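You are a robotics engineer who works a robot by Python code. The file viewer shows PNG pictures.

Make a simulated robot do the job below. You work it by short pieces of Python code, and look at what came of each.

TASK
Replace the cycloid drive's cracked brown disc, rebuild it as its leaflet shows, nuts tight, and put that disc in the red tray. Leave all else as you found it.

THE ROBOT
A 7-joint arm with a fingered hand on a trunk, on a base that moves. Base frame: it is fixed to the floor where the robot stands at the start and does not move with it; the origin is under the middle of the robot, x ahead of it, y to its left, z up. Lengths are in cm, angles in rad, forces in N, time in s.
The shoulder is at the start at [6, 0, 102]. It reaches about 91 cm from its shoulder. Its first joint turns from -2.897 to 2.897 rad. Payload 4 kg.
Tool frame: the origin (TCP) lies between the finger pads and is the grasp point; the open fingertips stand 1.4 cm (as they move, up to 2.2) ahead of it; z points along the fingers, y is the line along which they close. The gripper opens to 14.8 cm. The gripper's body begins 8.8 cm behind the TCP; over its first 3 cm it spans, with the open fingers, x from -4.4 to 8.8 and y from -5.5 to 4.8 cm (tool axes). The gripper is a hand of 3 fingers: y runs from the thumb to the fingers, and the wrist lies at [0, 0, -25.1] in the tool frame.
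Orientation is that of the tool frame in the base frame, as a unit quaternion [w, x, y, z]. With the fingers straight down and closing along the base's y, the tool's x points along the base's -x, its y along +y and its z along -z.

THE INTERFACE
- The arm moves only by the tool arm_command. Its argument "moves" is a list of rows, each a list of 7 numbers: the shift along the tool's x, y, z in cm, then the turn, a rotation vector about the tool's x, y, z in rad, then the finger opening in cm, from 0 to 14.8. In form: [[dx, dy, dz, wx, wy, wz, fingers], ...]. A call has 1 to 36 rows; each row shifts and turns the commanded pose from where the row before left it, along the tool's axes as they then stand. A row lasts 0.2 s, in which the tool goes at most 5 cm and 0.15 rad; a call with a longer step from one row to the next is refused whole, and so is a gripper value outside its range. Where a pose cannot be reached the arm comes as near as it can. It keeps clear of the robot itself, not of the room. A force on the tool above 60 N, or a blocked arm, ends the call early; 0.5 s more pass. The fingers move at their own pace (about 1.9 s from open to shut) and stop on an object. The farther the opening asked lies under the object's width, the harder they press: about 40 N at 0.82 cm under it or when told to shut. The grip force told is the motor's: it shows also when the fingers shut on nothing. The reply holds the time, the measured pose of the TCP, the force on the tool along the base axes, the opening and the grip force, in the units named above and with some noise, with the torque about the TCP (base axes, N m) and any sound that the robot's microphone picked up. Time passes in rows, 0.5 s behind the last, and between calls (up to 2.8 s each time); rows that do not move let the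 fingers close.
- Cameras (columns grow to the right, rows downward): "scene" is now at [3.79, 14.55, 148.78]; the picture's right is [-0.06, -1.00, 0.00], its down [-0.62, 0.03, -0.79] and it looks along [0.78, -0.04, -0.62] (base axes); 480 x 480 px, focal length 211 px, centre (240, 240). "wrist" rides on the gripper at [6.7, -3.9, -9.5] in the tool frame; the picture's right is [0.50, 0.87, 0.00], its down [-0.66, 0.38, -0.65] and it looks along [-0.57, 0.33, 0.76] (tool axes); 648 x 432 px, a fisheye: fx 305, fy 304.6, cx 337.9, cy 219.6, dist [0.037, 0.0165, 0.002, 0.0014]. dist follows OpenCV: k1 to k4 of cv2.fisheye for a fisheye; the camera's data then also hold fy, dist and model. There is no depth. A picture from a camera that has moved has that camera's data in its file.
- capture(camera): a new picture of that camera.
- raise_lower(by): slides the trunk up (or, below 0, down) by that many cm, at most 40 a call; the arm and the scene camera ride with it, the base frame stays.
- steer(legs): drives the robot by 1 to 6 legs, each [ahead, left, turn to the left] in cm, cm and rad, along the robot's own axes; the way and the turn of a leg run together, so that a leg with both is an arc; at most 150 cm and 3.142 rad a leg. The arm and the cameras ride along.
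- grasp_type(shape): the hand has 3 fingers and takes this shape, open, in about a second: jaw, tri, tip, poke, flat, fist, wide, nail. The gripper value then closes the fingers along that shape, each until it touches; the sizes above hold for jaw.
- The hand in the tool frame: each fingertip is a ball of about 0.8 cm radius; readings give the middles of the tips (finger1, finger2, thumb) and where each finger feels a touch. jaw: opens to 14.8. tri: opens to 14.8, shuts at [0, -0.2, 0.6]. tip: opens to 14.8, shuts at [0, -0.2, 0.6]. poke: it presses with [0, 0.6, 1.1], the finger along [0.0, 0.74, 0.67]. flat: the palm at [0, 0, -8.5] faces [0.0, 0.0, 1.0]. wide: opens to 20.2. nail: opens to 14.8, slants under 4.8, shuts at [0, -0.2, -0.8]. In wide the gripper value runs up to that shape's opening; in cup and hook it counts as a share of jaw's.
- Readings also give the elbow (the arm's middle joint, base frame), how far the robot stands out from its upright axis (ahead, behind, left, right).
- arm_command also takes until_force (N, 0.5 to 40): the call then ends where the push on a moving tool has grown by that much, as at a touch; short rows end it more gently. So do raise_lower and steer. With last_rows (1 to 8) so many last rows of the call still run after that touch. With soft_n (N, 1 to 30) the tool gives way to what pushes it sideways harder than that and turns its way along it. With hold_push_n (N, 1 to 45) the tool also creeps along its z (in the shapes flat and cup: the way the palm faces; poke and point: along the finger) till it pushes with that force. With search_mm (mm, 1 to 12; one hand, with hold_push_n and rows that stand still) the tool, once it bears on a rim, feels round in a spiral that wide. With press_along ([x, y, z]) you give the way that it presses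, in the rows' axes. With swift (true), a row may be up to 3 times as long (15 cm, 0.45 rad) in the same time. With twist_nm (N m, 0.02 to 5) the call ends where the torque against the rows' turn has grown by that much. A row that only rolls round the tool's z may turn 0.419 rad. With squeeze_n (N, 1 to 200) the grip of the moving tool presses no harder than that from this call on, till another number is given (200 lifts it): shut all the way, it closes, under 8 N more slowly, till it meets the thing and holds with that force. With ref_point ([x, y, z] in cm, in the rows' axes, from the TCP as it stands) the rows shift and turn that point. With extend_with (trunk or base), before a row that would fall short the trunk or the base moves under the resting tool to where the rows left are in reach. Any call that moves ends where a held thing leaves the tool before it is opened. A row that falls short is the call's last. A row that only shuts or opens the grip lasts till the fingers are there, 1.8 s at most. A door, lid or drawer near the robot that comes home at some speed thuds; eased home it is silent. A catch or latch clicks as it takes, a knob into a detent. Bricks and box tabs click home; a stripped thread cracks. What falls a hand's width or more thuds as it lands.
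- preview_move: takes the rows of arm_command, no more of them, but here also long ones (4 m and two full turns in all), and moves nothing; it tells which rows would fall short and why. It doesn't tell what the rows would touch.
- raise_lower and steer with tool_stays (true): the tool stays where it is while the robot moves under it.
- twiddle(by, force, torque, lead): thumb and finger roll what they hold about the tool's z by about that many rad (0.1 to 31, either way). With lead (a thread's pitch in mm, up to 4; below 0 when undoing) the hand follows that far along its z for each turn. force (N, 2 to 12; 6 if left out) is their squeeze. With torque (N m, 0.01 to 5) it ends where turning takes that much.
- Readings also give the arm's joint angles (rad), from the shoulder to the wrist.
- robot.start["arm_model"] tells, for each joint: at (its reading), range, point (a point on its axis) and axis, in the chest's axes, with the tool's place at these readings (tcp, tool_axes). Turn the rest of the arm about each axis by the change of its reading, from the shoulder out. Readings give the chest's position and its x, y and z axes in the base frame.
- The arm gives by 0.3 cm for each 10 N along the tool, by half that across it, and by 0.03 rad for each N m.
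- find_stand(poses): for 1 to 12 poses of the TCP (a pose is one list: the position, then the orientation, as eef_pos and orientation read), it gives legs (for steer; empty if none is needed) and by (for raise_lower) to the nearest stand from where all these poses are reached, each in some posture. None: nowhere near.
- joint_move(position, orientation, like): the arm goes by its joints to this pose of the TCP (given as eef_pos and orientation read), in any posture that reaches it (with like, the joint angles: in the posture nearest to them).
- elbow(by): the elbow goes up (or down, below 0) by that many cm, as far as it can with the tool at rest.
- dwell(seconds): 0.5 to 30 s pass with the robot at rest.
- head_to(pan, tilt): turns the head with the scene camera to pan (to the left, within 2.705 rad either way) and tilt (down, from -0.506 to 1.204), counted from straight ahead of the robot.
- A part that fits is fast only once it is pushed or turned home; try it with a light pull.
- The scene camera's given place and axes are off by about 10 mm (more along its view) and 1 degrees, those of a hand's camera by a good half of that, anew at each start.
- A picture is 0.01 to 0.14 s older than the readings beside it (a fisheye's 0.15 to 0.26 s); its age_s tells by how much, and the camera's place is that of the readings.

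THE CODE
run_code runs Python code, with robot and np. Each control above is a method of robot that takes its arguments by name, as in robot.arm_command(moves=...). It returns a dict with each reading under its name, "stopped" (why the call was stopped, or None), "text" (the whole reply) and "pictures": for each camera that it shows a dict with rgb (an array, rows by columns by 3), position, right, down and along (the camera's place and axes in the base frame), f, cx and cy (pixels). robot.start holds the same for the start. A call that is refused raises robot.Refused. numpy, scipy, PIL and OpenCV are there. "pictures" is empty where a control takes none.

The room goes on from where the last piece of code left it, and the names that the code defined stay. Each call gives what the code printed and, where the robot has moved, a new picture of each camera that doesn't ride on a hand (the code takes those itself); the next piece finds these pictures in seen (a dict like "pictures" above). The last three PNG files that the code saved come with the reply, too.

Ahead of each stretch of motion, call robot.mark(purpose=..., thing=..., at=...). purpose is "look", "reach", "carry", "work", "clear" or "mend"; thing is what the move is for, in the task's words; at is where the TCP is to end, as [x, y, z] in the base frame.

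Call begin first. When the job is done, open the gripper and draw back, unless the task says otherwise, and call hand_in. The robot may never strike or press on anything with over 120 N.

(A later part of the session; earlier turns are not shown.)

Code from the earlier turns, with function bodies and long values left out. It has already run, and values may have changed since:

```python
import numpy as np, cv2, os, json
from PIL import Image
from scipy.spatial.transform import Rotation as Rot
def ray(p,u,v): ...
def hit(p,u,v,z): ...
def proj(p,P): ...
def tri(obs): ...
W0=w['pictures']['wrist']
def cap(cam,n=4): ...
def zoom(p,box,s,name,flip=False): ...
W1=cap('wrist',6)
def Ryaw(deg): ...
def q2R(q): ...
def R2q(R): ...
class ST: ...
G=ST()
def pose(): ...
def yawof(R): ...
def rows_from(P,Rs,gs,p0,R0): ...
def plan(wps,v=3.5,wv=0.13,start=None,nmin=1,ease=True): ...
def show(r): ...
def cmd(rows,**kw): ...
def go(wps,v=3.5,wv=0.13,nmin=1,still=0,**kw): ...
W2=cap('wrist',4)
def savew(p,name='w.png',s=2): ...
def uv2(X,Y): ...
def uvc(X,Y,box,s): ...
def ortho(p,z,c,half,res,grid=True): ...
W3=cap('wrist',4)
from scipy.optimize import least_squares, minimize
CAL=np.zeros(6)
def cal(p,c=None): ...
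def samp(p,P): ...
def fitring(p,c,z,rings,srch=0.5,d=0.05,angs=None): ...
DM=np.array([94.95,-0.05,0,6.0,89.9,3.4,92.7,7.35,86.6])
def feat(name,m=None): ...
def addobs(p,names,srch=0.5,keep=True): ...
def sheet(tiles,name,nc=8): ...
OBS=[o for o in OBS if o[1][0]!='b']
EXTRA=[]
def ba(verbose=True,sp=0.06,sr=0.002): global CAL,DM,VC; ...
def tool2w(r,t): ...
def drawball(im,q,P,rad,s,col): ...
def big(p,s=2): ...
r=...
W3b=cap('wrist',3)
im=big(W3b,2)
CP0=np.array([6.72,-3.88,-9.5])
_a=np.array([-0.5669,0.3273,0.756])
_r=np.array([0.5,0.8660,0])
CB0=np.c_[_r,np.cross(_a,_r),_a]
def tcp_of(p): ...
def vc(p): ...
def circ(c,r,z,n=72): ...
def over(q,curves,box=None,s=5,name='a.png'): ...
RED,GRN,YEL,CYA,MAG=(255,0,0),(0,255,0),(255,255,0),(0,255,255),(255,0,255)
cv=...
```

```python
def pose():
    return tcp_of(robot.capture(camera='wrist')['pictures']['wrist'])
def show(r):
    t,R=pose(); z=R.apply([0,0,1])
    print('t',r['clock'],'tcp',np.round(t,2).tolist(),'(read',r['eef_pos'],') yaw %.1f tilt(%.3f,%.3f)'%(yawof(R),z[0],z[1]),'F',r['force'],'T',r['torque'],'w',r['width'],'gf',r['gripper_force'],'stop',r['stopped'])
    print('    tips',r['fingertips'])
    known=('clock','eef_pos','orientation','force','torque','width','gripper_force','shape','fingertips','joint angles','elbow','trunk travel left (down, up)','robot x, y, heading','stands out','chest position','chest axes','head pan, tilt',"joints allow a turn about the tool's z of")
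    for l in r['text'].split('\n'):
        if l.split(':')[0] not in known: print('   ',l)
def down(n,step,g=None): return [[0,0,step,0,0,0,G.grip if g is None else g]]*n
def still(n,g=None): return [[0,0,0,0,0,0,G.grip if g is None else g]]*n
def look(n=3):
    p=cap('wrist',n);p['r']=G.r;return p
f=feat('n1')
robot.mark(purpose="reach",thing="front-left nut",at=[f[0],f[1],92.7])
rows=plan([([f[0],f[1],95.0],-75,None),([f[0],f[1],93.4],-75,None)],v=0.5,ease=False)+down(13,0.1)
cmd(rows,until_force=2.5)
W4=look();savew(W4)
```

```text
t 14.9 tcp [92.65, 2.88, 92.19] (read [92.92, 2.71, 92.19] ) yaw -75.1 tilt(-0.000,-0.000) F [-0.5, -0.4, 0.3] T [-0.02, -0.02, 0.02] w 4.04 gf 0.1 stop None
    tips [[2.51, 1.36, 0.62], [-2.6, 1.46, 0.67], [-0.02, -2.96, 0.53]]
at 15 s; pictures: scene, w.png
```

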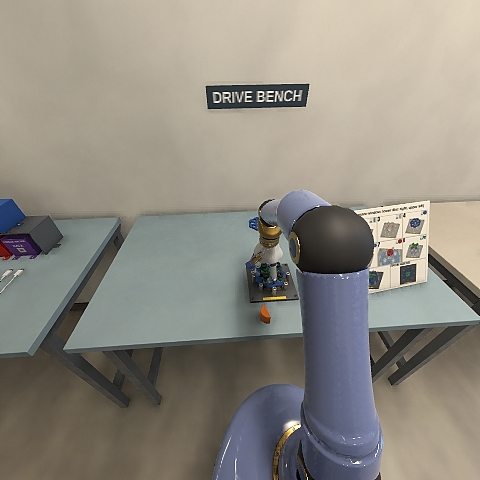

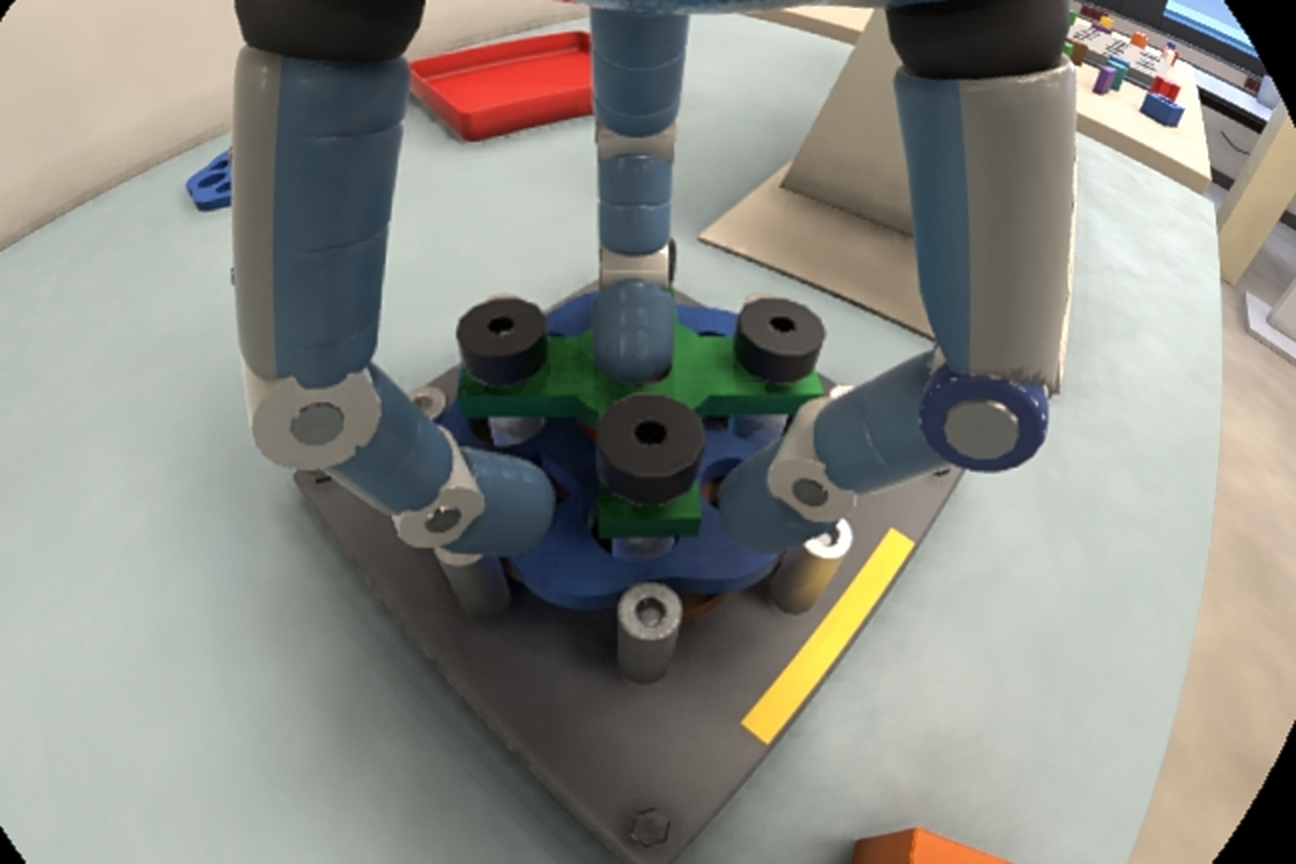

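```python
T=addobs(W4,['p3','n0','n1','n2'],0.7); sheet(T,'c.png',4)
ba()
def tipw(p,k):
    t,R=tcp_of(p); return t+R.apply(p['r']['fingertips'][k])
def ballc(q,P,rad):
    d=P-q['position'];d/=np.linalg.norm(d);a=np.cross(d,[0.3,0.2,1]);a/=np.linalg.norm(a);b=np.cross(d,a)
    t=np.linspace(0,2*np.pi,60);return P+rad*(np.outer(np.cos(t),a)+np.outer(np.sin(t),b))
tiles=[]
for p in (W2,W4):
    q=cal(p)
    for k in range(3):
        P=tipw(p,k);uv=proj(q,P);X=int(647.5-uv[0]);Y=int(431.5-uv[1])
        im,box=over(q,[(ballc(q,P,0.8),GRN)],box=(X-35,Y-35,X+35,Y+35),s=6,name=None);tiles.append(im);print(box,uv)
sheet(tiles,'a.png',3)
```

```text
p3 [-0.15 -0.05] 1.58; n0 [-0.24  0.  ] 1.77; n1 [-0.2   0.01] 1.63; n2 [-0.21  0.08] 1.88; 
CAL [ 0.0031 -0.0084  0.0037  0.6628 -0.2311 -0.2037] 
 sd [0.0028 0.0042 0.0045 0.1845 0.3121 0.3435]
DM [9.5123e+01 4.1800e-01 6.0000e-03 6.1970e+00 8.9235e+01 3.5050e+00
 9.2105e+01 7.3500e+00 8.6600e+01] 
 sd [0.139 0.139 0.006 0.048 0.445 0.029 0.438]
rms px 0.21373322494689903
[[-0.02, -0.01, 0.01], [0.03, -0.02, -0.02], [-0.06, -0.01, 0.03], [0.06, 0.04, -0.02]]
(103, 271, 173, 341) [508.52529739 125.04754116]
(283, 83, 353, 153) [329.48947983 312.51537143]
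(469, 266, 539, 336) [143.3368803  130.13854736]
(227, 217, 297, 287) [384.92219208 178.63840619]
(286, 141, 356, 211) [326.37949798 255.00123824]
(352, 214, 422, 284) [259.59043571 181.61318479]
at 15 s; pictures: c.png, a.png
```

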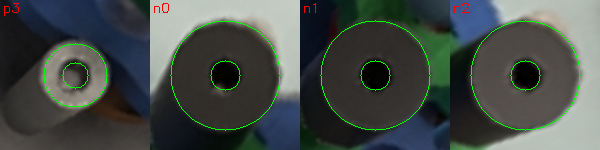

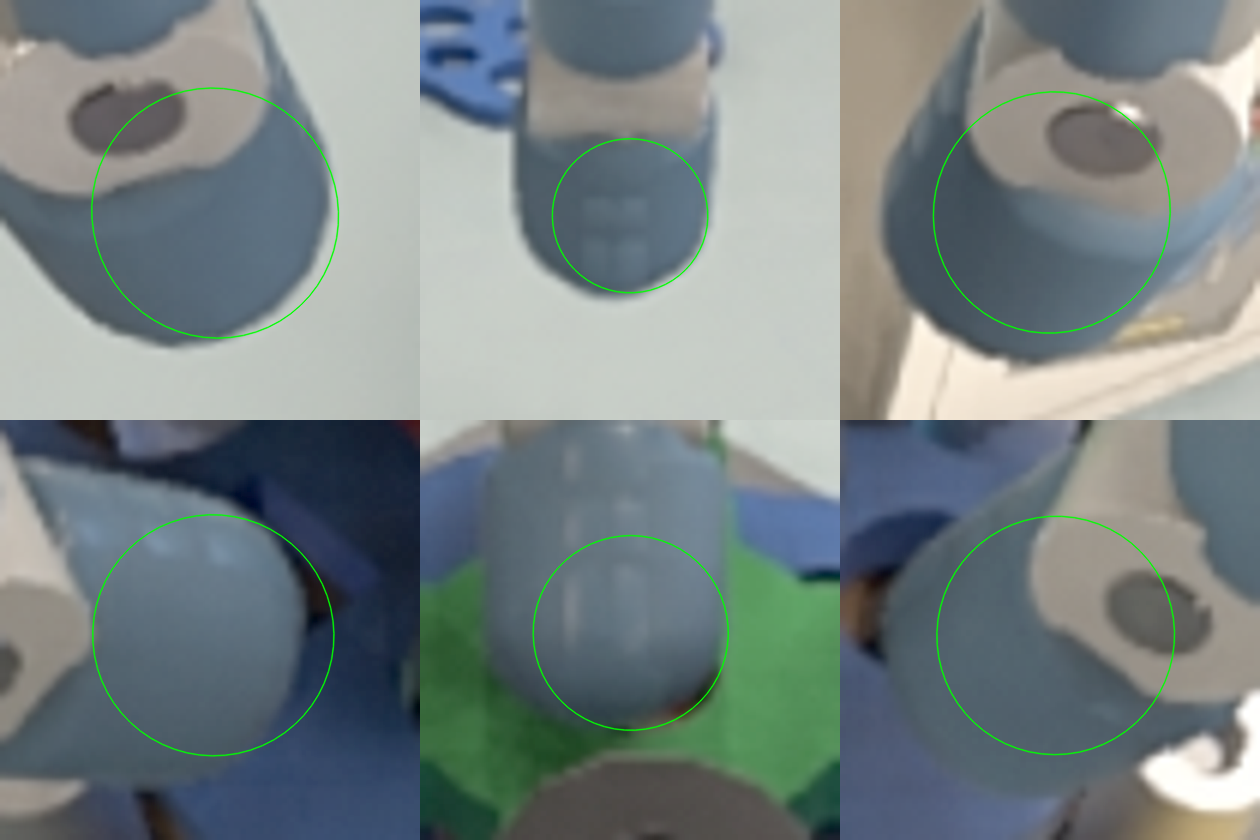

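```python
def _tipcon(c,m):
    out=[]
    for p,lat,lat2,roll,v2 in TIPREF:
        q=cal(p,c);uv=[proj(q,P) for P in p['_tips']]
        out+=[((uv[0][0]+uv[2][0])/2-lat)/1.0,(uv[1][0]-lat2)/0.8,((uv[0][1]-uv[2][1])-roll)/1.5,(uv[1][1]-v2)/2.0]
    return np.array(out)
for p in (W2,W4): p['_tips']=[tipw(p,k) for k in range(3)]
TIPREF=[(W2,(508.53+143.34)/2+4.4,329.49+2.3,(125.05-130.14)+3.0,312.5-0.5),(W4,(384.92+259.59)/2+6.5,326.38+3.9,(178.64-181.61)+2.0,255.0+0.3)]
EXTRA=[_tipcon]; ba()
f=feat('n1');print(f)
t,R=pose()
rows=plan([([f[0],f[1],92.8],-75,3.1)],v=0.4,ease=False)+still(3,3.1)+down(10,0.1,3.1)
cmd(rows,until_force=2.5)
W5=look();savew(W5)
```

```text
CAL [ 0.0039 -0.0039 -0.001   0.3939 -0.2204 -0.249 ] 
 sd [0.0027 0.003  0.0025 0.0496 0.0888 0.2108]
DM [9.4966e+01 3.1500e-01 1.3000e-02 6.1770e+00 8.9316e+01 3.4940e+00
 9.2180e+01 7.3500e+00 8.6600e+01] 
 sd [0.099 0.084 0.003 0.042 0.139 0.026 0.135]
rms px 0.21990944238525964
[[-0.03, -0.0, 0.01], [0.07, -0.06, -0.04], [-0.05, 0.0, 0.04], [0.06, 0.06, -0.02]]
[92.46326096  2.75312312 92.17972005]
t 16.3 tcp [92.52, 2.8, 92.73] (read [92.61, 2.67, 92.72] ) yaw -75.2 tilt(-0.001,0.001) F [0.0, 0.0, 0.1] T [-0.01, 0.04, -0.05] w 2.97 gf 0.0 stop stopped in row 4: the force on the tool changed by as much as was asked; the commanded pose now lies on the row's line, as far along as the tool got
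    tips [[2.27, 1.33, 0.74], [-2.29, 1.32, 0.7], [0.07, -2.58, 0.69]]
    stopped in row 4: the force on the tool changed by as much as was asked; the commanded pose now lies on the row's line, as far along as the tool got
at 16 s; pictures: scene, w.png
```

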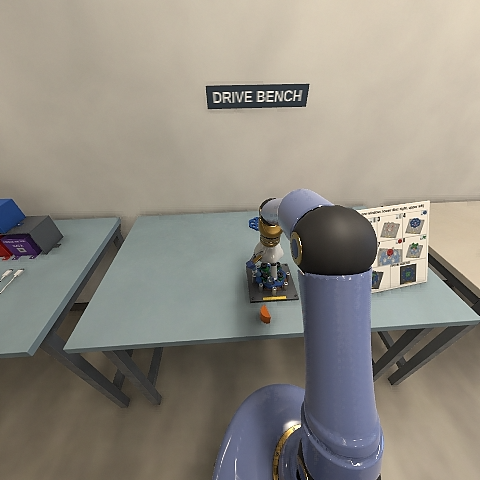

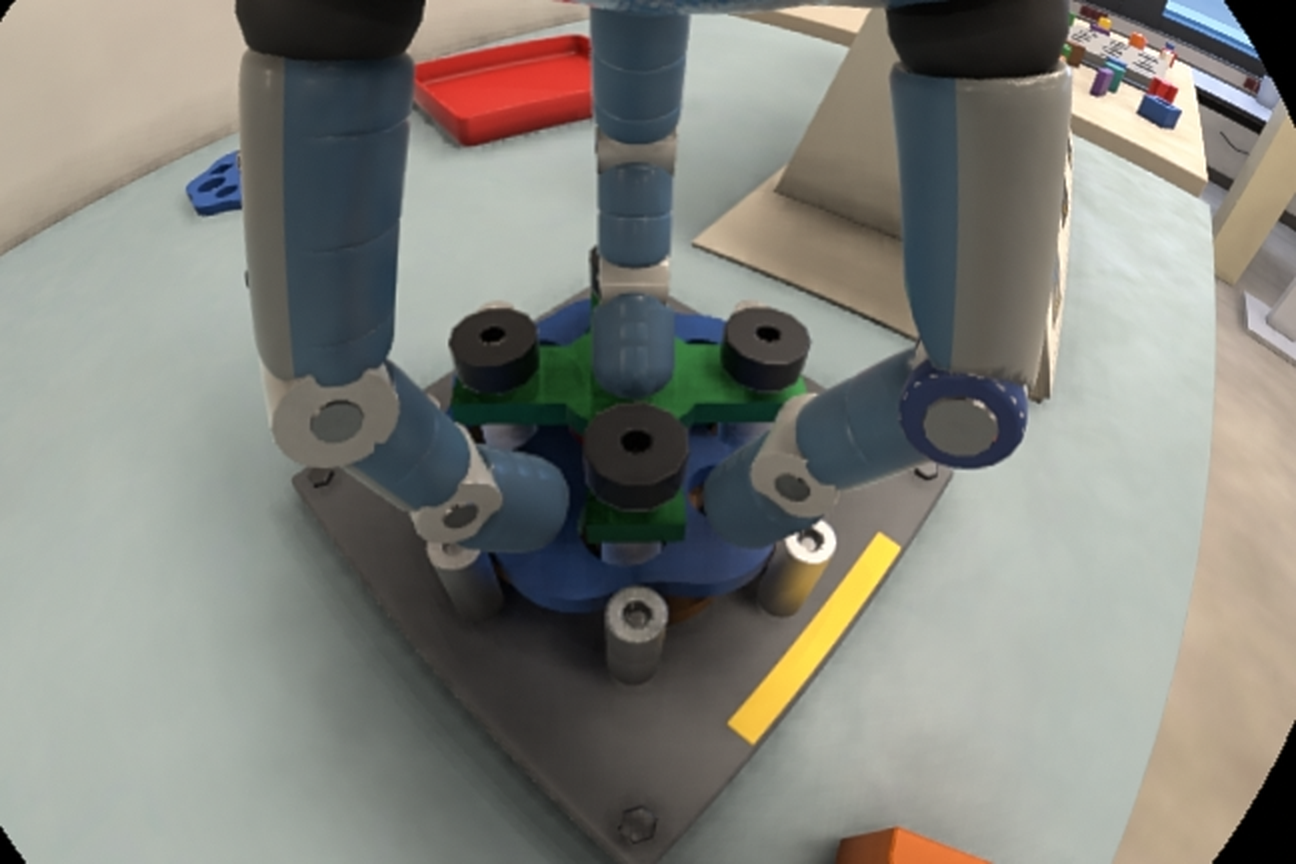

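```python
G.grip=3.0
cmd(down(8,0.08,3.0),until_force=2.0)
```

```text
t 18.1 tcp [92.66, 2.68, 92.43] (read [92.77, 2.66, 92.31] ) yaw -75.2 tilt(0.005,-0.004) F [1.0, -1.8, 6.0] T [-0.05, -0.05, 0.05] w 3.02 gf 0.1 stop None
    tips [[1.98, 1.16, 0.56], [-2.0, 1.03, 0.5], [0.02, -2.28, 0.58]]
    touch: [-, [-1.98, 0.99, 1.41], -]
at 18 s; pictures: scene
```

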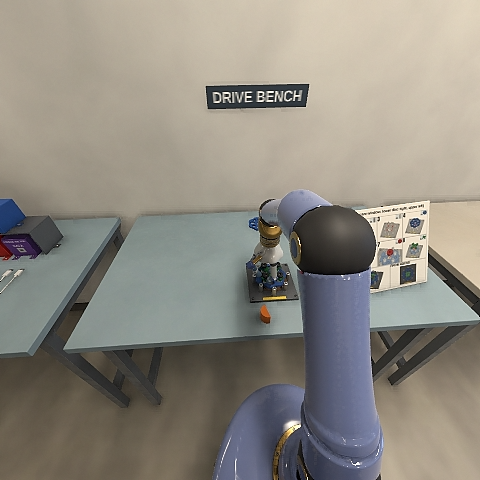

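```python
T=addobs(W5,['p3','n0','n1','n2'],0.7)
EXTRA=[_tipcon,lambda c,m:np.array([(m[6]-92.0)/0.06,(m[3]-6.2)/0.01,(m[5]-3.5)/0.01])]; ba()
f=feat('n1');print(f)
robot.mark(purpose="work",thing="unscrew the front-left nut",at=[f[0],f[1],92.55])
cmd([[0,0,-0.22,0,0,0,3.0]]*2)
r=robot.twiddle(by=-6.28,force=10,lead=-1.0);G.r=r;show(r);G.grip=r['width']
W6=look();savew(W6)
```

```text
p3 [0.06 0.01] 1.46; n0 [ 0.13 -0.02] 1.76; n1 [0.11 0.  ] 1.5; n2 [ 0.08 -0.03] 1.84; 
CAL [ 0.004  -0.0045 -0.0006  0.4001 -0.263  -0.1312] 
 sd [0.0025 0.0027 0.0024 0.0475 0.081  0.0946]
DM [9.5042e+01 2.8200e-01 1.2000e-02 6.1970e+00 8.9160e+01 3.5020e+00
 9.2034e+01 7.3500e+00 8.6600e+01] 
 sd [0.078 0.068 0.003 0.009 0.063 0.007 0.057]
rms px 0.22385383807005055
[[-0.04, -0.01, 0.01], [0.05, -0.05, -0.06], [-0.03, 0.01, 0.04], [0.1, 0.06, -0.02], [-0.02, -0.04, 0.03]]
[92.53591012  2.72853211 92.03362688]
t 19.0 tcp [92.53, 2.74, 92.49] (read [92.81, 2.67, 92.66] ) yaw -75.1 tilt(-0.001,-0.001) F [0.5, -0.2, 1.8] T [-0.06, -0.03, -0.01] w 2.98 gf 0.0 stop None
    tips [[1.98, 1.16, 0.56], [-2.02, 1.15, 0.59], [0.02, -2.28, 0.58]]
t 42.0 tcp [92.38, 2.76, 92.78] (read [92.55, 2.66, 92.59] ) yaw 105.1 tilt(0.003,0.001) F [0.4, 0.5, -0.7] T [0.02, 0.0, 0.02] w 1.87 gf 0.1 stop None
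    tips [[1.54, 0.94, 0.62], [-1.54, 0.97, 0.53], [-0.06, -1.73, 0.61]]
    mean force: [-0.18, 0.07, -0.06]
    touch: [[1.02, 0.58, 0.59], [-0.96, 0.57, 0.56], [0.09, -1.17, 0.58]]
    fingers rolled: -6.283
    strokes: 3
at 42 s; pictures: scene, w.png
```

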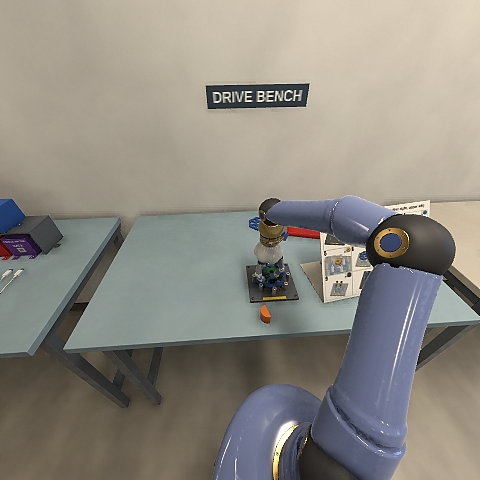

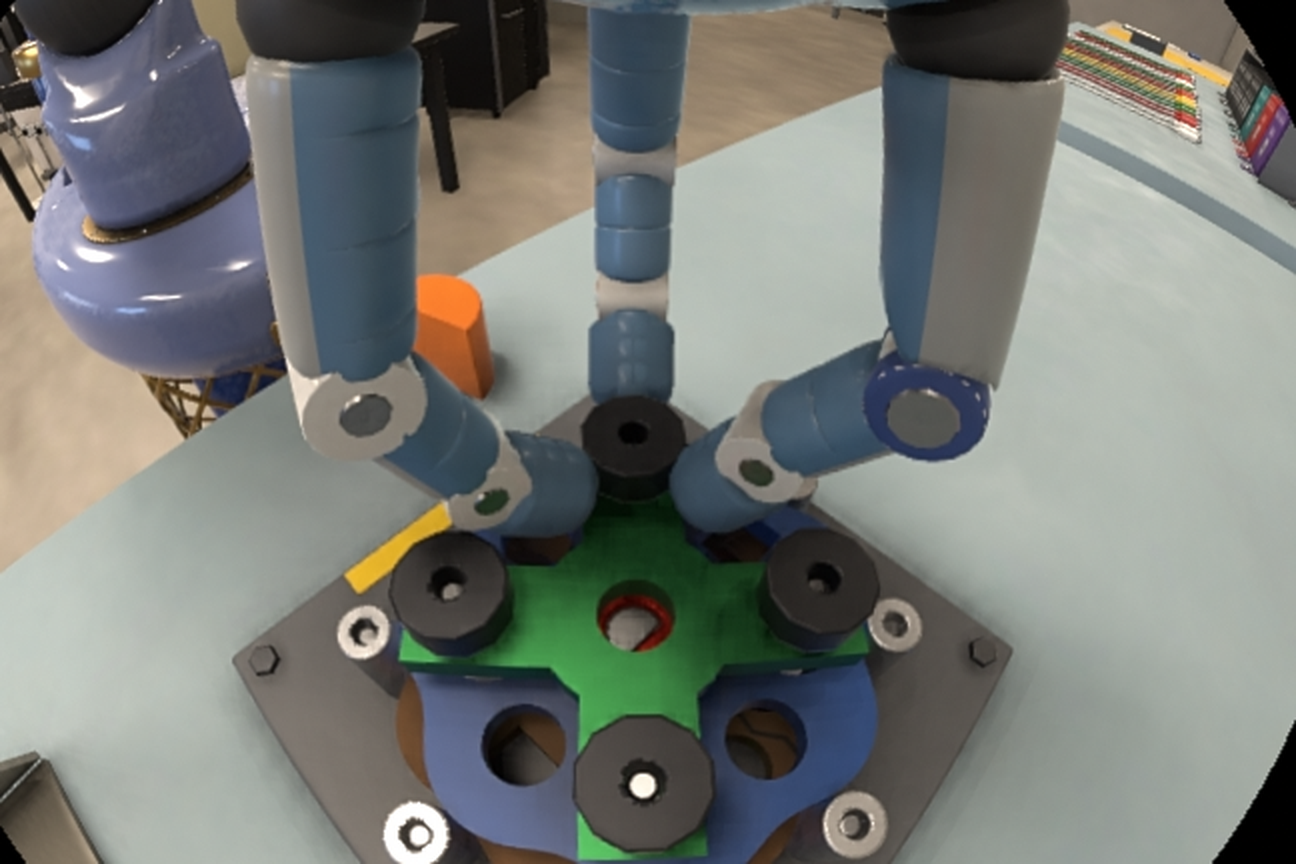

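```python
print(G.r['text'])
T=addobs(W6,['p0','p2','p4','p6','n0','n2','n3'],0.7); sheet(T,'c.png',7)
ba()
q=vc(W6);f=feat('n1')
for dz in (0,0.1,0.2,0.3,0.4,0.5,0.6):
    c,s=fitring(q,f[:2],f[2]+dz,[(1.1,0),(0.3,-1)],0.6); print(dz,np.round(c-f,2),round(s,2))
over(q,[(circ(f,1.1,f[2]),GRN),(circ(f,1.1,f[2]-1),RED)],box=(260,160,380,290),s=8,name='a.png');
```

```text
clock: 42.0
eef_pos: [92.55, 2.66, 92.59]
orientation: [-0.002, 0.794, -0.608, 0.0]
force: [0.4, 0.5, -0.7]
mean force: [-0.18, 0.07, -0.06]
torque: [0.02, 0.0, 0.02]
width: 1.87
gripper_force: 0.1
shape: tip
fingertips: [[1.54, 0.94, 0.62], [-1.54, 0.97, 0.53], [-0.06, -1.73, 0.61]]
touch: [[1.02, 0.58, 0.59], [-0.96, 0.57, 0.56], [0.09, -1.17, 0.58]]
joint angles: [0.63, 0.614, 0.988, 1.689, -0.557, 1.141, -2.902]
elbow: [64.38, -10.33, 128.35]
trunk travel left (down, up): [-45.5, 13.5]
robot x, y, heading: [40.1, 0.05, -0.005]
stands out: [60.7, 31.8, 32.8, 26.4]
chest position: [39.91, -0.18, 102.07]
chest axes: [[0.9999, -0.011, -0.0001], [0.011, 0.9999, -0.0001], [0.0001, 0.0001, 1.0]]
head pan, tilt: [-0.056, 0.667]
fingers rolled: -6.283
strokes: 3
p0 [-0.37  0.23] 1.5; p2 [-0.79 -0.34] 0.42; p4 [0.68 0.14] 0.81; p6 [-0.46  0.16] 1.17; n0 [-0.38  0.26] 1.26; n2 [-0.49  0.2 ] 1.34; n3 [-0.35  0.16] 1.4; 
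CAL [-0.0009 -0.0022 -0.0022  0.357  -0.479  -0.2938] 
 sd [0.0024 0.0023 0.0023 0.0411 0.0651 0.0659]
DM [9.4870e+01 3.8800e-01 1.4000e-02 6.1920e+00 8.9165e+01 3.5190e+00
 9.2073e+01 7.3500e+00 8.6600e+01] 
 sd [0.039 0.039 0.003 0.01  0.07  0.009 0.066]
rms px 2.3416101752880514
[[-0.02, -0.04, 0.02], [0.11, -0.06, -0.04], [-0.06, 0.02, 0.05], [0.06, 0.07, -0.04], [-0.06, -0.03, 0.02], [-0.06, -0.05, 0.0]]
0 [-0.04  0.06  0.  ] 1.63
0.1 [ 0.01 -0.01  0.1 ] 1.68
0.2 [ 0.06 -0.07  0.2 ] 1.71
0.3 [ 0.13 -0.12  0.3 ] 1.73
0.4 [ 0.18 -0.19  0.4 ] 1.74
0.5 [ 0.24 -0.25  0.5 ] 1.74
0.6 [ 0.29 -0.3   0.6 ] 1.72
at 42 s; pictures: c.png, a.png
```

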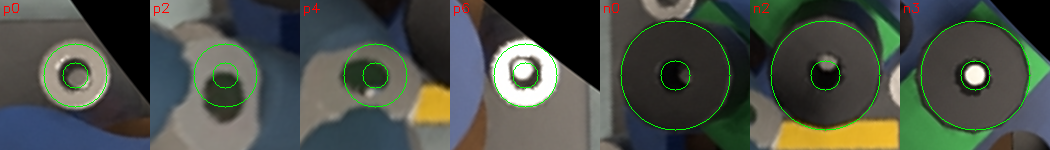

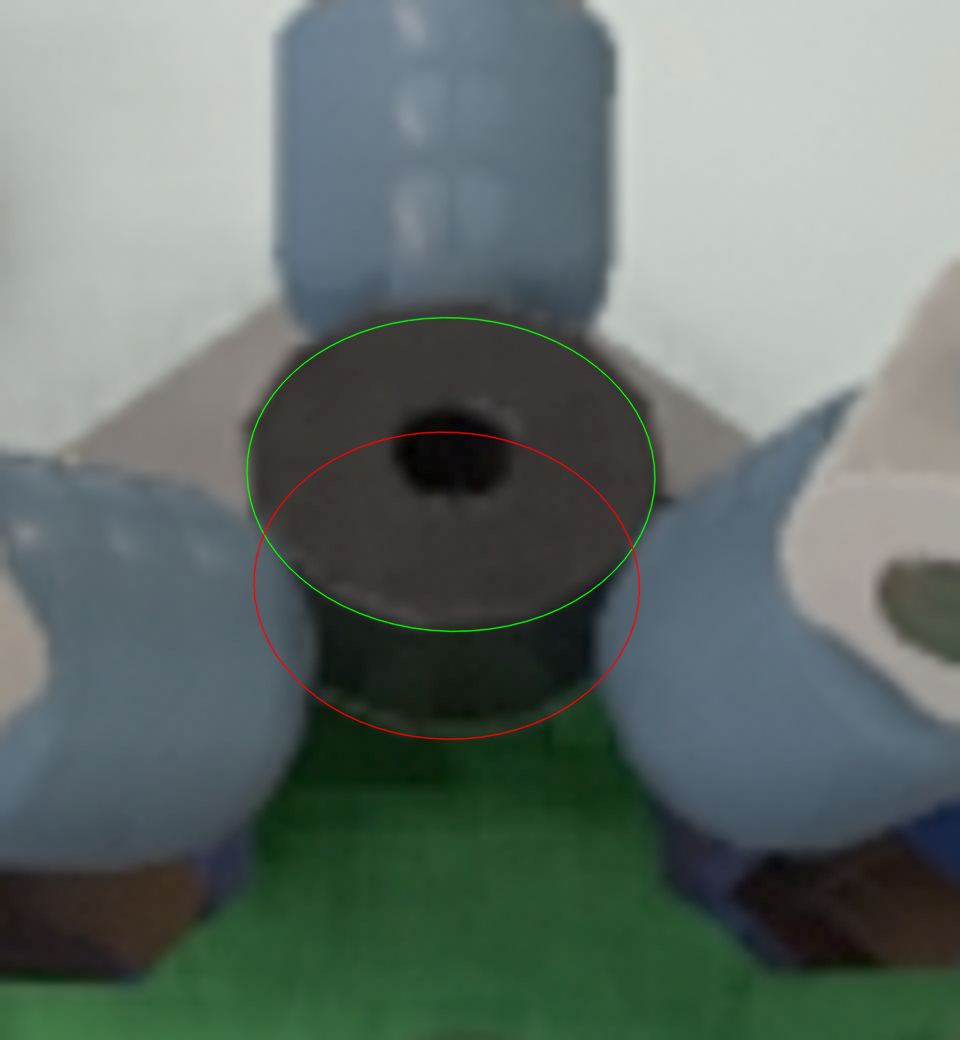

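```python
OBS=[o for o in OBS if not(o[0] is W6 and o[1] in('p2','p4'))]
T=addobs(W6,['p1','p5'],0.7)
ba()
q=vc(W6);f=feat('n1')
for dz in (0,0.1,0.2,0.3):
    c,s=fitring(q,f[:2],f[2]+dz,[(1.1,0),(0.3,-1)],0.6); print(dz,np.round(c-f,2),round(s,2))
print('stand corner',tri([(vc(W2),*uv2(814,408)),(vc(W3),*uv2(686,303)),(vc(W4),*uv2(699,238)),(vc(W6),*uv2(36,753))]))
print('wedge rear foot',tri([(vc(W2),*uv2(929,404)),(vc(W3),*uv2(765,243)),(vc(W4),*uv2(781,186))]))
print('front foot',tri([(vc(W1),*uv2(690,402)),(vc(W2),*uv2(946,699))]))
print('tray corners',tri([(vc(W2),*uv2(762,146)),(vc(W3),*uv2(411,107)),(vc(W4),*uv2(411,70))]))
print('tray corners',tri([(vc(W2),*uv2(752,222)),(vc(W3),*uv2(470,170)),(vc(W4),*uv2(465,115))]))
# left edge of the leaflet: plane through W1's edge line, cut with W3's edge ray
def planecut(q1,a,b,q2,uv):
    n=np.cross(ray(q1,*a),ray(q1,*b));d=ray(q2,*uv);return q2['position']+d*((q1['position']-q2['position'])@n)/(d@n)
print(planecut(vc(W1),uv2(690,402),uv2(768,12),vc(W5),uv2(1050,398)),planecut(vc(W1),uv2(690,402),uv2(768,12),vc(W5),uv2(1072,140)))
zoom(seen['scene'],(235,190,335,310),9,'b.png')
```

```text
p1 [-0.05  0.02] 1.68; p5 [-0.15 -0.08] 1.43; 
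CAL [ 0.0032 -0.0031 -0.0023  0.3696 -0.3887 -0.2482] 
 sd [0.0022 0.0022 0.0022 0.0387 0.0662 0.0645]
DM [9.4892e+01 3.5800e-01 1.4000e-02 6.1960e+00 8.9199e+01 3.5080e+00
 9.2068e+01 7.3500e+00 8.6600e+01] 
 sd [0.041 0.041 0.003 0.009 0.068 0.007 0.065]
rms px 0.29198771982861466
[[-0.02, -0.0, 0.01], [0.1, -0.04, -0.06], [-0.06, 0.02, 0.02], [0.06, 0.07, -0.03], [-0.06, -0.03, 0.02], [-0.06, -0.11, 0.04]]
0 [-0.    0.02  0.  ] 1.7
0.1 [ 0.06 -0.04  0.1 ] 1.72
0.2 [ 0.12 -0.1   0.2 ] 1.73
0.3 [ 0.17 -0.17  0.3 ] 1.74
stand corner (array([95.2774643 , -6.04782406, 94.30764894]), [array([34.1,  2.9]), array([-32. ,  10.9]), array([-43.8,  37.7]), array([-132.1,  -40.7])])
wedge rear foot (array([103.63924662, -21.385368  ,  85.22568041]), [array([-0.2,  0.3]), array([ 0. , -0.8]), array([-0. ,  0.5])])
front foot (array([ 84.7206731 , -16.50872723,  84.86979973]), [array([-0.2,  0.2]), array([ 0.2, -0.3])])
tray corners (array([137.45617164, -15.79465225,  87.35031176]), [array([-0.5, -0.1]), array([-0.9, -1.7]), array([1.5, 1.8])])
tray corners (array([122.04772256, -11.84764575,  87.29090861]), [array([0.2, 0.9]), array([ 0.3, -0.7]), array([-1. , -0.2])])
[ 84.48304017 -16.5588582   85.043818  ] [ 88.65771682 -16.02850904  95.93799045]
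at 42 s; pictures: b.png
```

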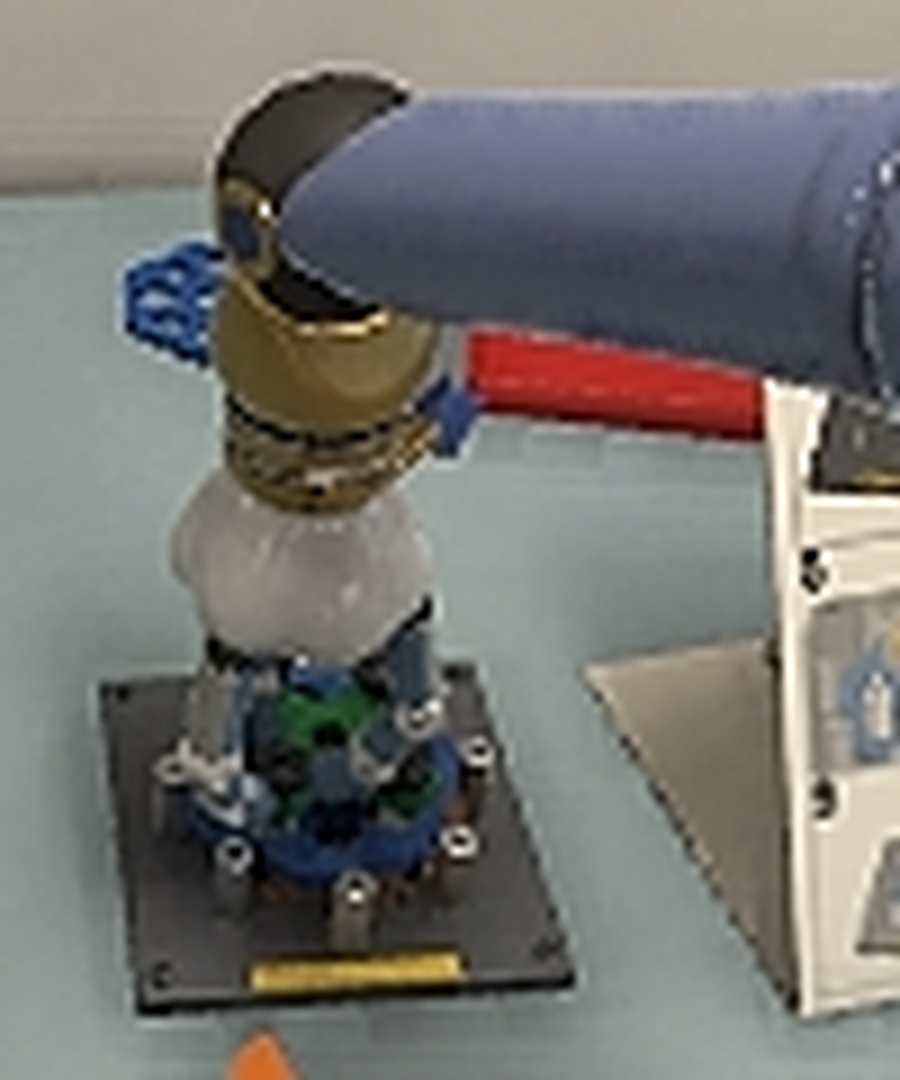

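```python
def roll(a,g):
    n=int(np.ceil(abs(a)/0.415)); return [[0,0,0,0,0,a/n,g]]*n
def grip(g): return [[0,0,0,0,0,0,g]]
def nutrise(p,k,names):
    """nut k's apparent rise, with the view pinned on the other features"""
    q=cal(p);offs=[]
    for nm in names:
        f=feat(nm);c,s=fitring(q,f[:2],f[2],{'p':[(0.68,1),(0.28,-1)],'n':[(1.1,0),(0.3,-1)]}[nm[0]],0.45);offs.append((c-f)[:2])
    o=np.median(offs,0);f=feat('n%d'%k);f[:2]+=o;out=[]
    for dz in (0,0.3,0.6):
        c,s=fitring(q,f[:2],f[2]+dz,[(1.1,0),(0.3,-1)],0.6);out.append((c-f)[:2])
    out=np.array(out);sl=(out[2]-out[0])/0.6;dz=-(out[1]@sl)/(sl@sl)+0.3
    print('view offset',np.round(o,2),'spread',np.round(np.std(offs,0),2),'rise %.2f'%dz,'side',np.round(out[1]+sl*(dz-0.3),2))
    return dz
nutrise(W6,1,['n0','n2','n3','p1','p5'])
cmd(grip(3.0)+roll(5.4,3.0)+grip(0)+roll(-5.4,0),squeeze_n=14)
print(G.r['joint angles'])
W7=look();savew(W7);nutrise(W7,1,['n0','n2','n3','p1','p5'])
```

```text
view offset [-0.11  0.03] spread [0.04 0.03] rise 0.11 side [0. 0.]
t 50.1 tcp [92.51, 2.79, 92.7] (read [92.51, 2.67, 92.57] ) yaw 105.4 tilt(0.001,-0.004) F [1.2, -0.4, 0.1] T [0.02, -0.02, -0.02] w 1.81 gf 14.5 stop None
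    tips [[1.49, 0.8, 0.55], [-1.49, 0.97, 0.54], [0.0, -1.63, 0.64]]
    touch: [[0.97, 0.61, 0.58], [-0.95, 0.56, 0.53], [0.09, -1.14, 0.61]]
[0.616, 0.606, 0.969, 1.689, -0.546, 1.14, -2.915]
view offset [0.42 0.09] spread [0.27 0.3 ] rise 0.45 side [-0.2  -0.19]
at 50 s; pictures: scene, w.png
```

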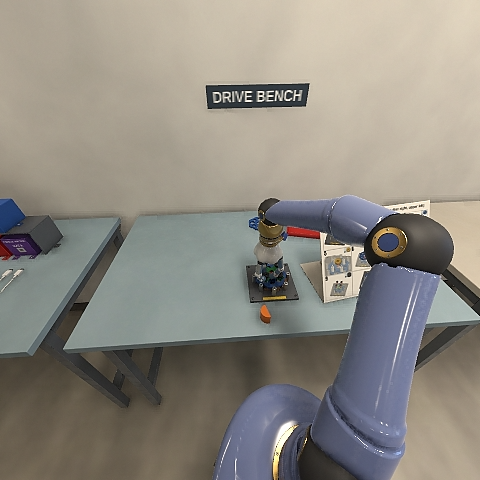

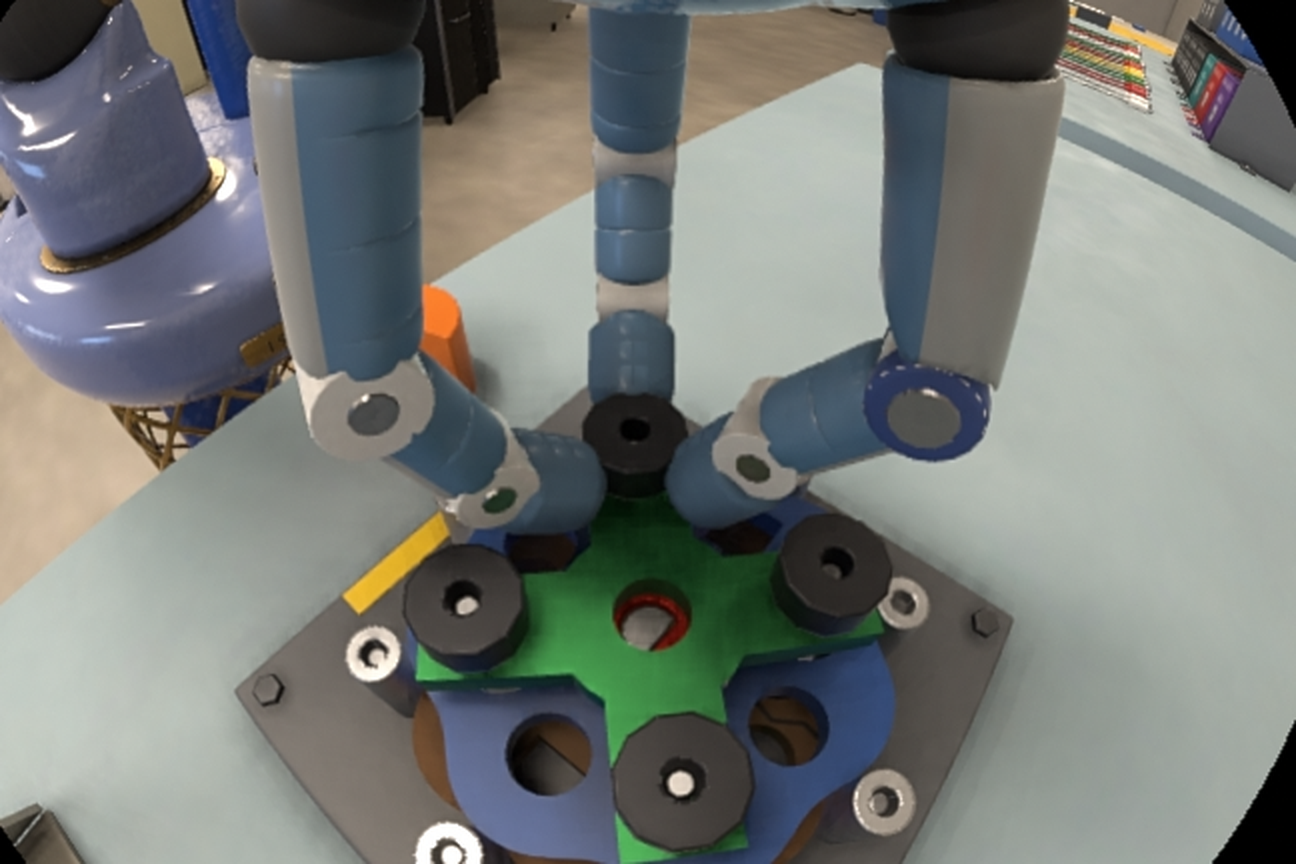

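```python
W7=look();savew(W7);print(tcp_of(W7)[0],yawof(tcp_of(W7)[1]));nutrise(W7,1,['n0','n2','n3','p1','p5'])
a=big(W6,8)[1500:2150,2150:2950];b=big(W7,8)[1500:2150,2150:2950]
Image.fromarray((255*(np.hstack([a,b])/255.)**0.6).astype(np.uint8)).save('a.png')
```

```text
[92.50600299  2.79351403 92.70370517] 105.44375544009793
view offset [0.42 0.09] spread [0.27 0.31] rise 0.45 side [-0.21 -0.19]
at 50 s; pictures: w.png, a.png
```

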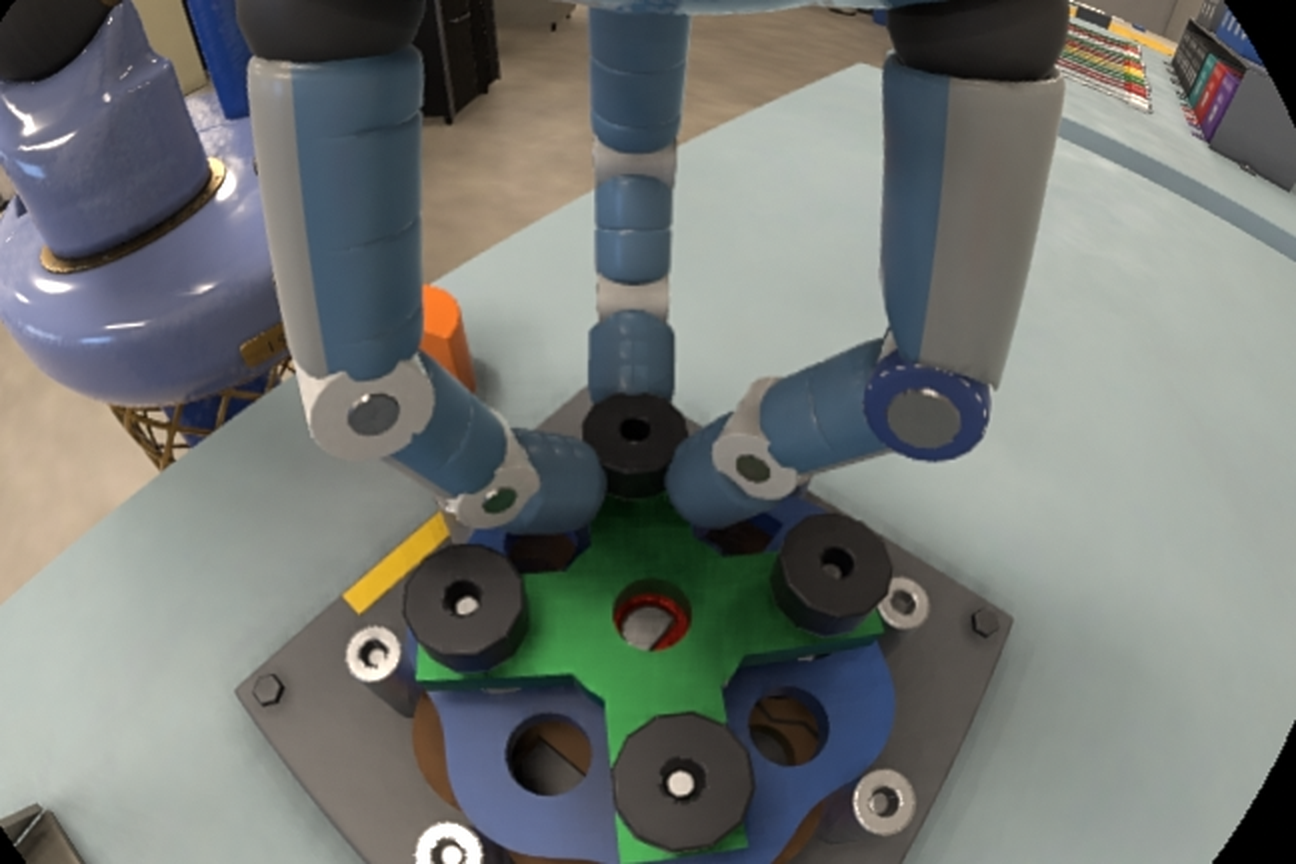

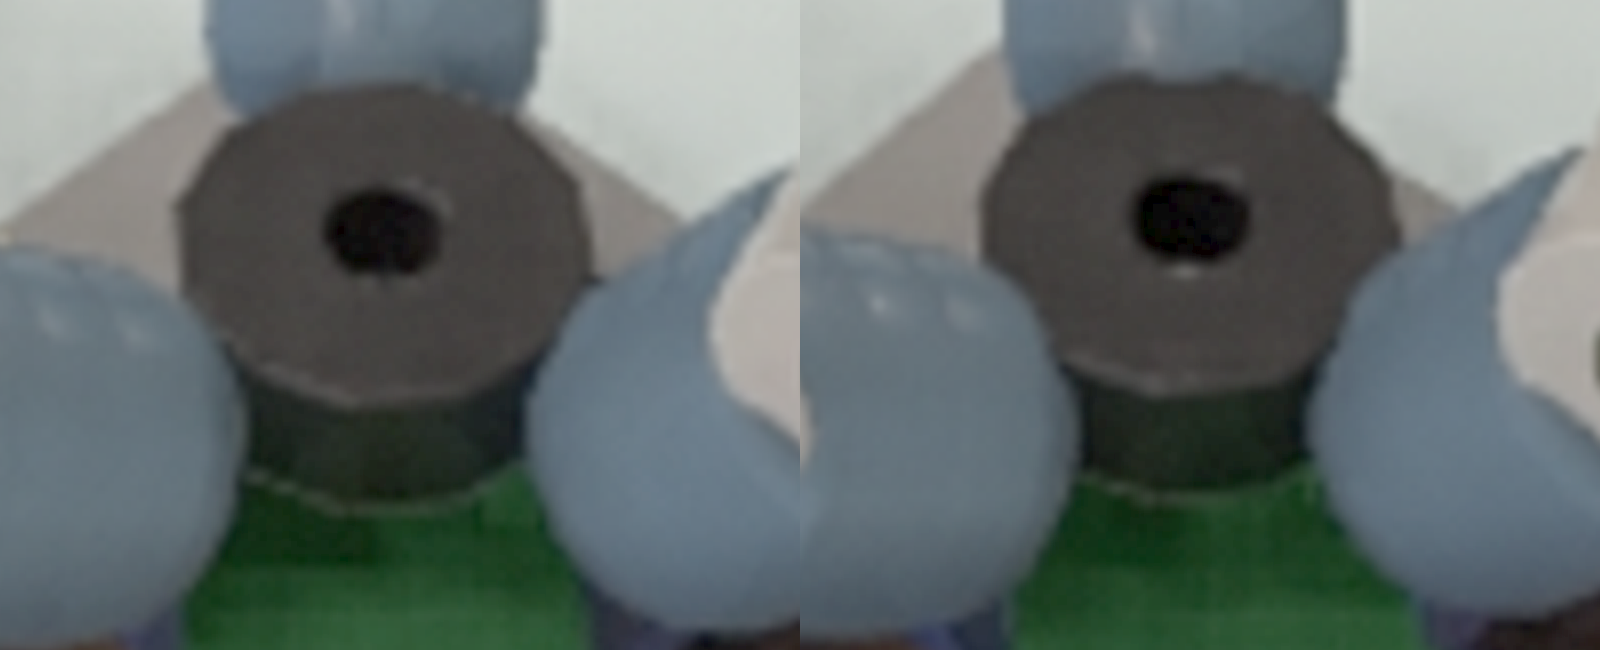

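```python
RINGS={'p':[(0.68,1),(0.28,-1)],'n':[(1.1,0),(0.3,-1)],'s':[(0.25,0)]}
def refine(p,names,yaw0=0,srch=0.45,verbose=True,q0=None,smin=0.9,sr=0.004,sy=0.02):
    """camera pose of this picture, pinned on the drive's features; returns camera and the TCP pose in the drive's frame"""
    q=cal(p) if q0 is None else q0; t,R=tcp_of(p)
    def moved(x):
        Rx=Rot.from_rotvec(x[:3]); o=dict(q); o['position']=t+x[3:]+Rx.apply(q['position']-t)
        for k in('right','down','along'): o[k]=Rx.apply(q[k])
        return o
    x=np.array([0,0,yaw0,0,0,0.])
    for it in range(2):
        qq=moved(x);ob=[]
        for nm in names:
            f=feat(nm);uv=proj(qq,f)
            if not(12<uv[0]<636 and 12<uv[1]<420): continue
            c,s=fitring(qq,f[:2],f[2],RINGS[nm[0]],srch if it==0 else 0.16)
            if s>smin: ob.append((f,proj(qq,c),nm))
        res=lambda x:np.r_[np.concatenate([(proj(moved(x),f)-uv)/0.35 for f,uv,_ in ob]+[np.zeros(0)]),x[:2]/sr,(x[2]-yaw0)/sy,x[3:]/0.12]
        o=least_squares(res,x,loss='soft_l1');x=o.x
    tt=t+x[3:];RR=Rot.from_rotvec(x[:3])*R
    if verbose: print('pinned on',[n for _,_,n in ob],'rms %.2f'%(np.sqrt(np.mean(o.fun[:-6]**2))*0.35),'shift',np.round(x[3:],2),'rot',np.round(x[:3],4),'tcp',np.round(tt,2),'yaw %.1f'%yawof(RR))
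    return moved(x),tt,RR
def rise(q,k):
    f=feat('n%d'%k);out=[]
    for dz in (0,0.3,0.6):
        c,s=fitring(q,f[:2],f[2]+dz,[(1.1,0),(0.3,-1)],0.7);out.append((c-f)[:2])
    out=np.array(out);sl=(out[2]-out[0])/0.6;dz=-(out[1]@sl)/(sl@sl)+0.3
    print('nut',k,'rise %.2f'%dz,'side',np.round(out[1]+sl*(dz-0.3),2));return dz
q6,_,_=refine(W6,['n0','n2','n3','p1','p5','p0','p6']);rise(q6,1)
q7,_,_=refine(W7,['n0','n2','n3','p1','p5','p0','p6'],yaw0=-0.1,sy=0.1);rise(q7,1)
def axis_z(q,uv,xy):
    d=ray(q,*uv);s=(np.array(xy)-q['position'][:2])@d[:2]/(d[:2]@d[:2]);return q['position']+s*d
print(axis_z(q6,uv2(452,591),feat('n2')[:2]),axis_z(q7,uv2(467,606),feat('n2')[:2]),axis_z(q6,uv2(820,586),feat('n0')[:2]))
over(q6,[(circ(feat('n%d'%k),0.25,feat('n0')[2]-0.5),GRN) for k in (0,2,3)],s=5,name='a.png');
```

```text
pinned on ['n0', 'n2', 'n3', 'p1', 'p5', 'p0', 'p6'] rms 0.51 shift [ 0.11  0.01 -0.1 ] rot [-0.0035 -0.001  -0.0027] tcp [92.48  2.77 92.68] yaw 105.0
nut 1 rise 0.04 side [0.02 0.01]
pinned on ['n0', 'n2', 'n3', 'p1', 'p5', 'p0'] rms 0.57 shift [-0.04 -0.03 -0.08] rot [-0.0025  0.0015 -0.0894] tcp [92.46  2.76 92.63] yaw 100.3
nut 1 rise 0.12 side [0.04 0.03]
[92.45215469 -2.1261551  91.70616497] [92.45560311 -2.1245092  91.64142217] [97.35249484  2.87421266 91.73753007]
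at 50 s; pictures: a.png
```

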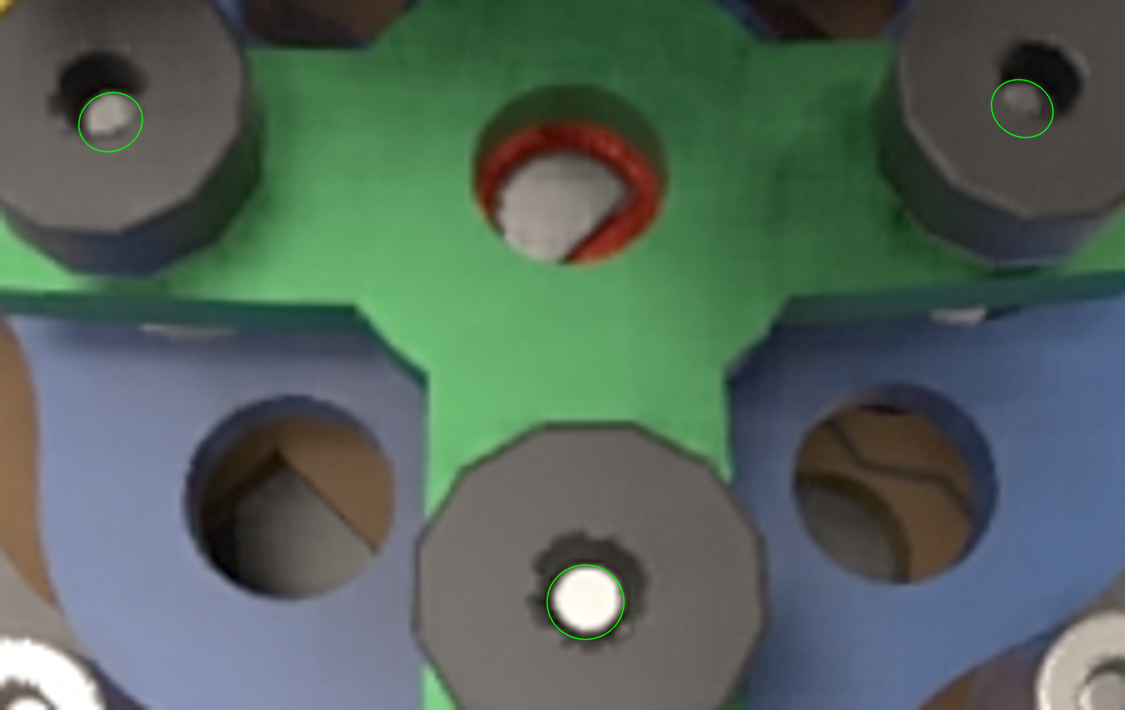

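```python
r=cmd(down(4,-0.08,0)+still(2,0),until_force=3.0)
```

```text
t 51.1 tcp [92.44, 2.84, 92.78] (read [92.51, 2.68, 92.56] ) yaw 105.1 tilt(0.005,-0.004) F [0.7, 0.1, -0.1] T [-0.01, -0.01, 0.01] w 1.85 gf 14.3 stop stopped in row 3: the force on the tool changed by as much as was asked; the commanded pose now lies on the row's line, as far along as the tool got
    tips [[1.49, 0.8, 0.55], [-1.38, 0.85, 0.46], [0.0, -1.63, 0.64]]
    touch: [[1.02, 0.6, 0.68], [-1.04, 0.59, 0.54], [0.07, -1.11, 0.56]]
    stopped in row 3: the force on the tool changed by as much as was asked; the commanded pose now lies on the row's line, as far along as the tool got
at 51 s; pictures: scene
```

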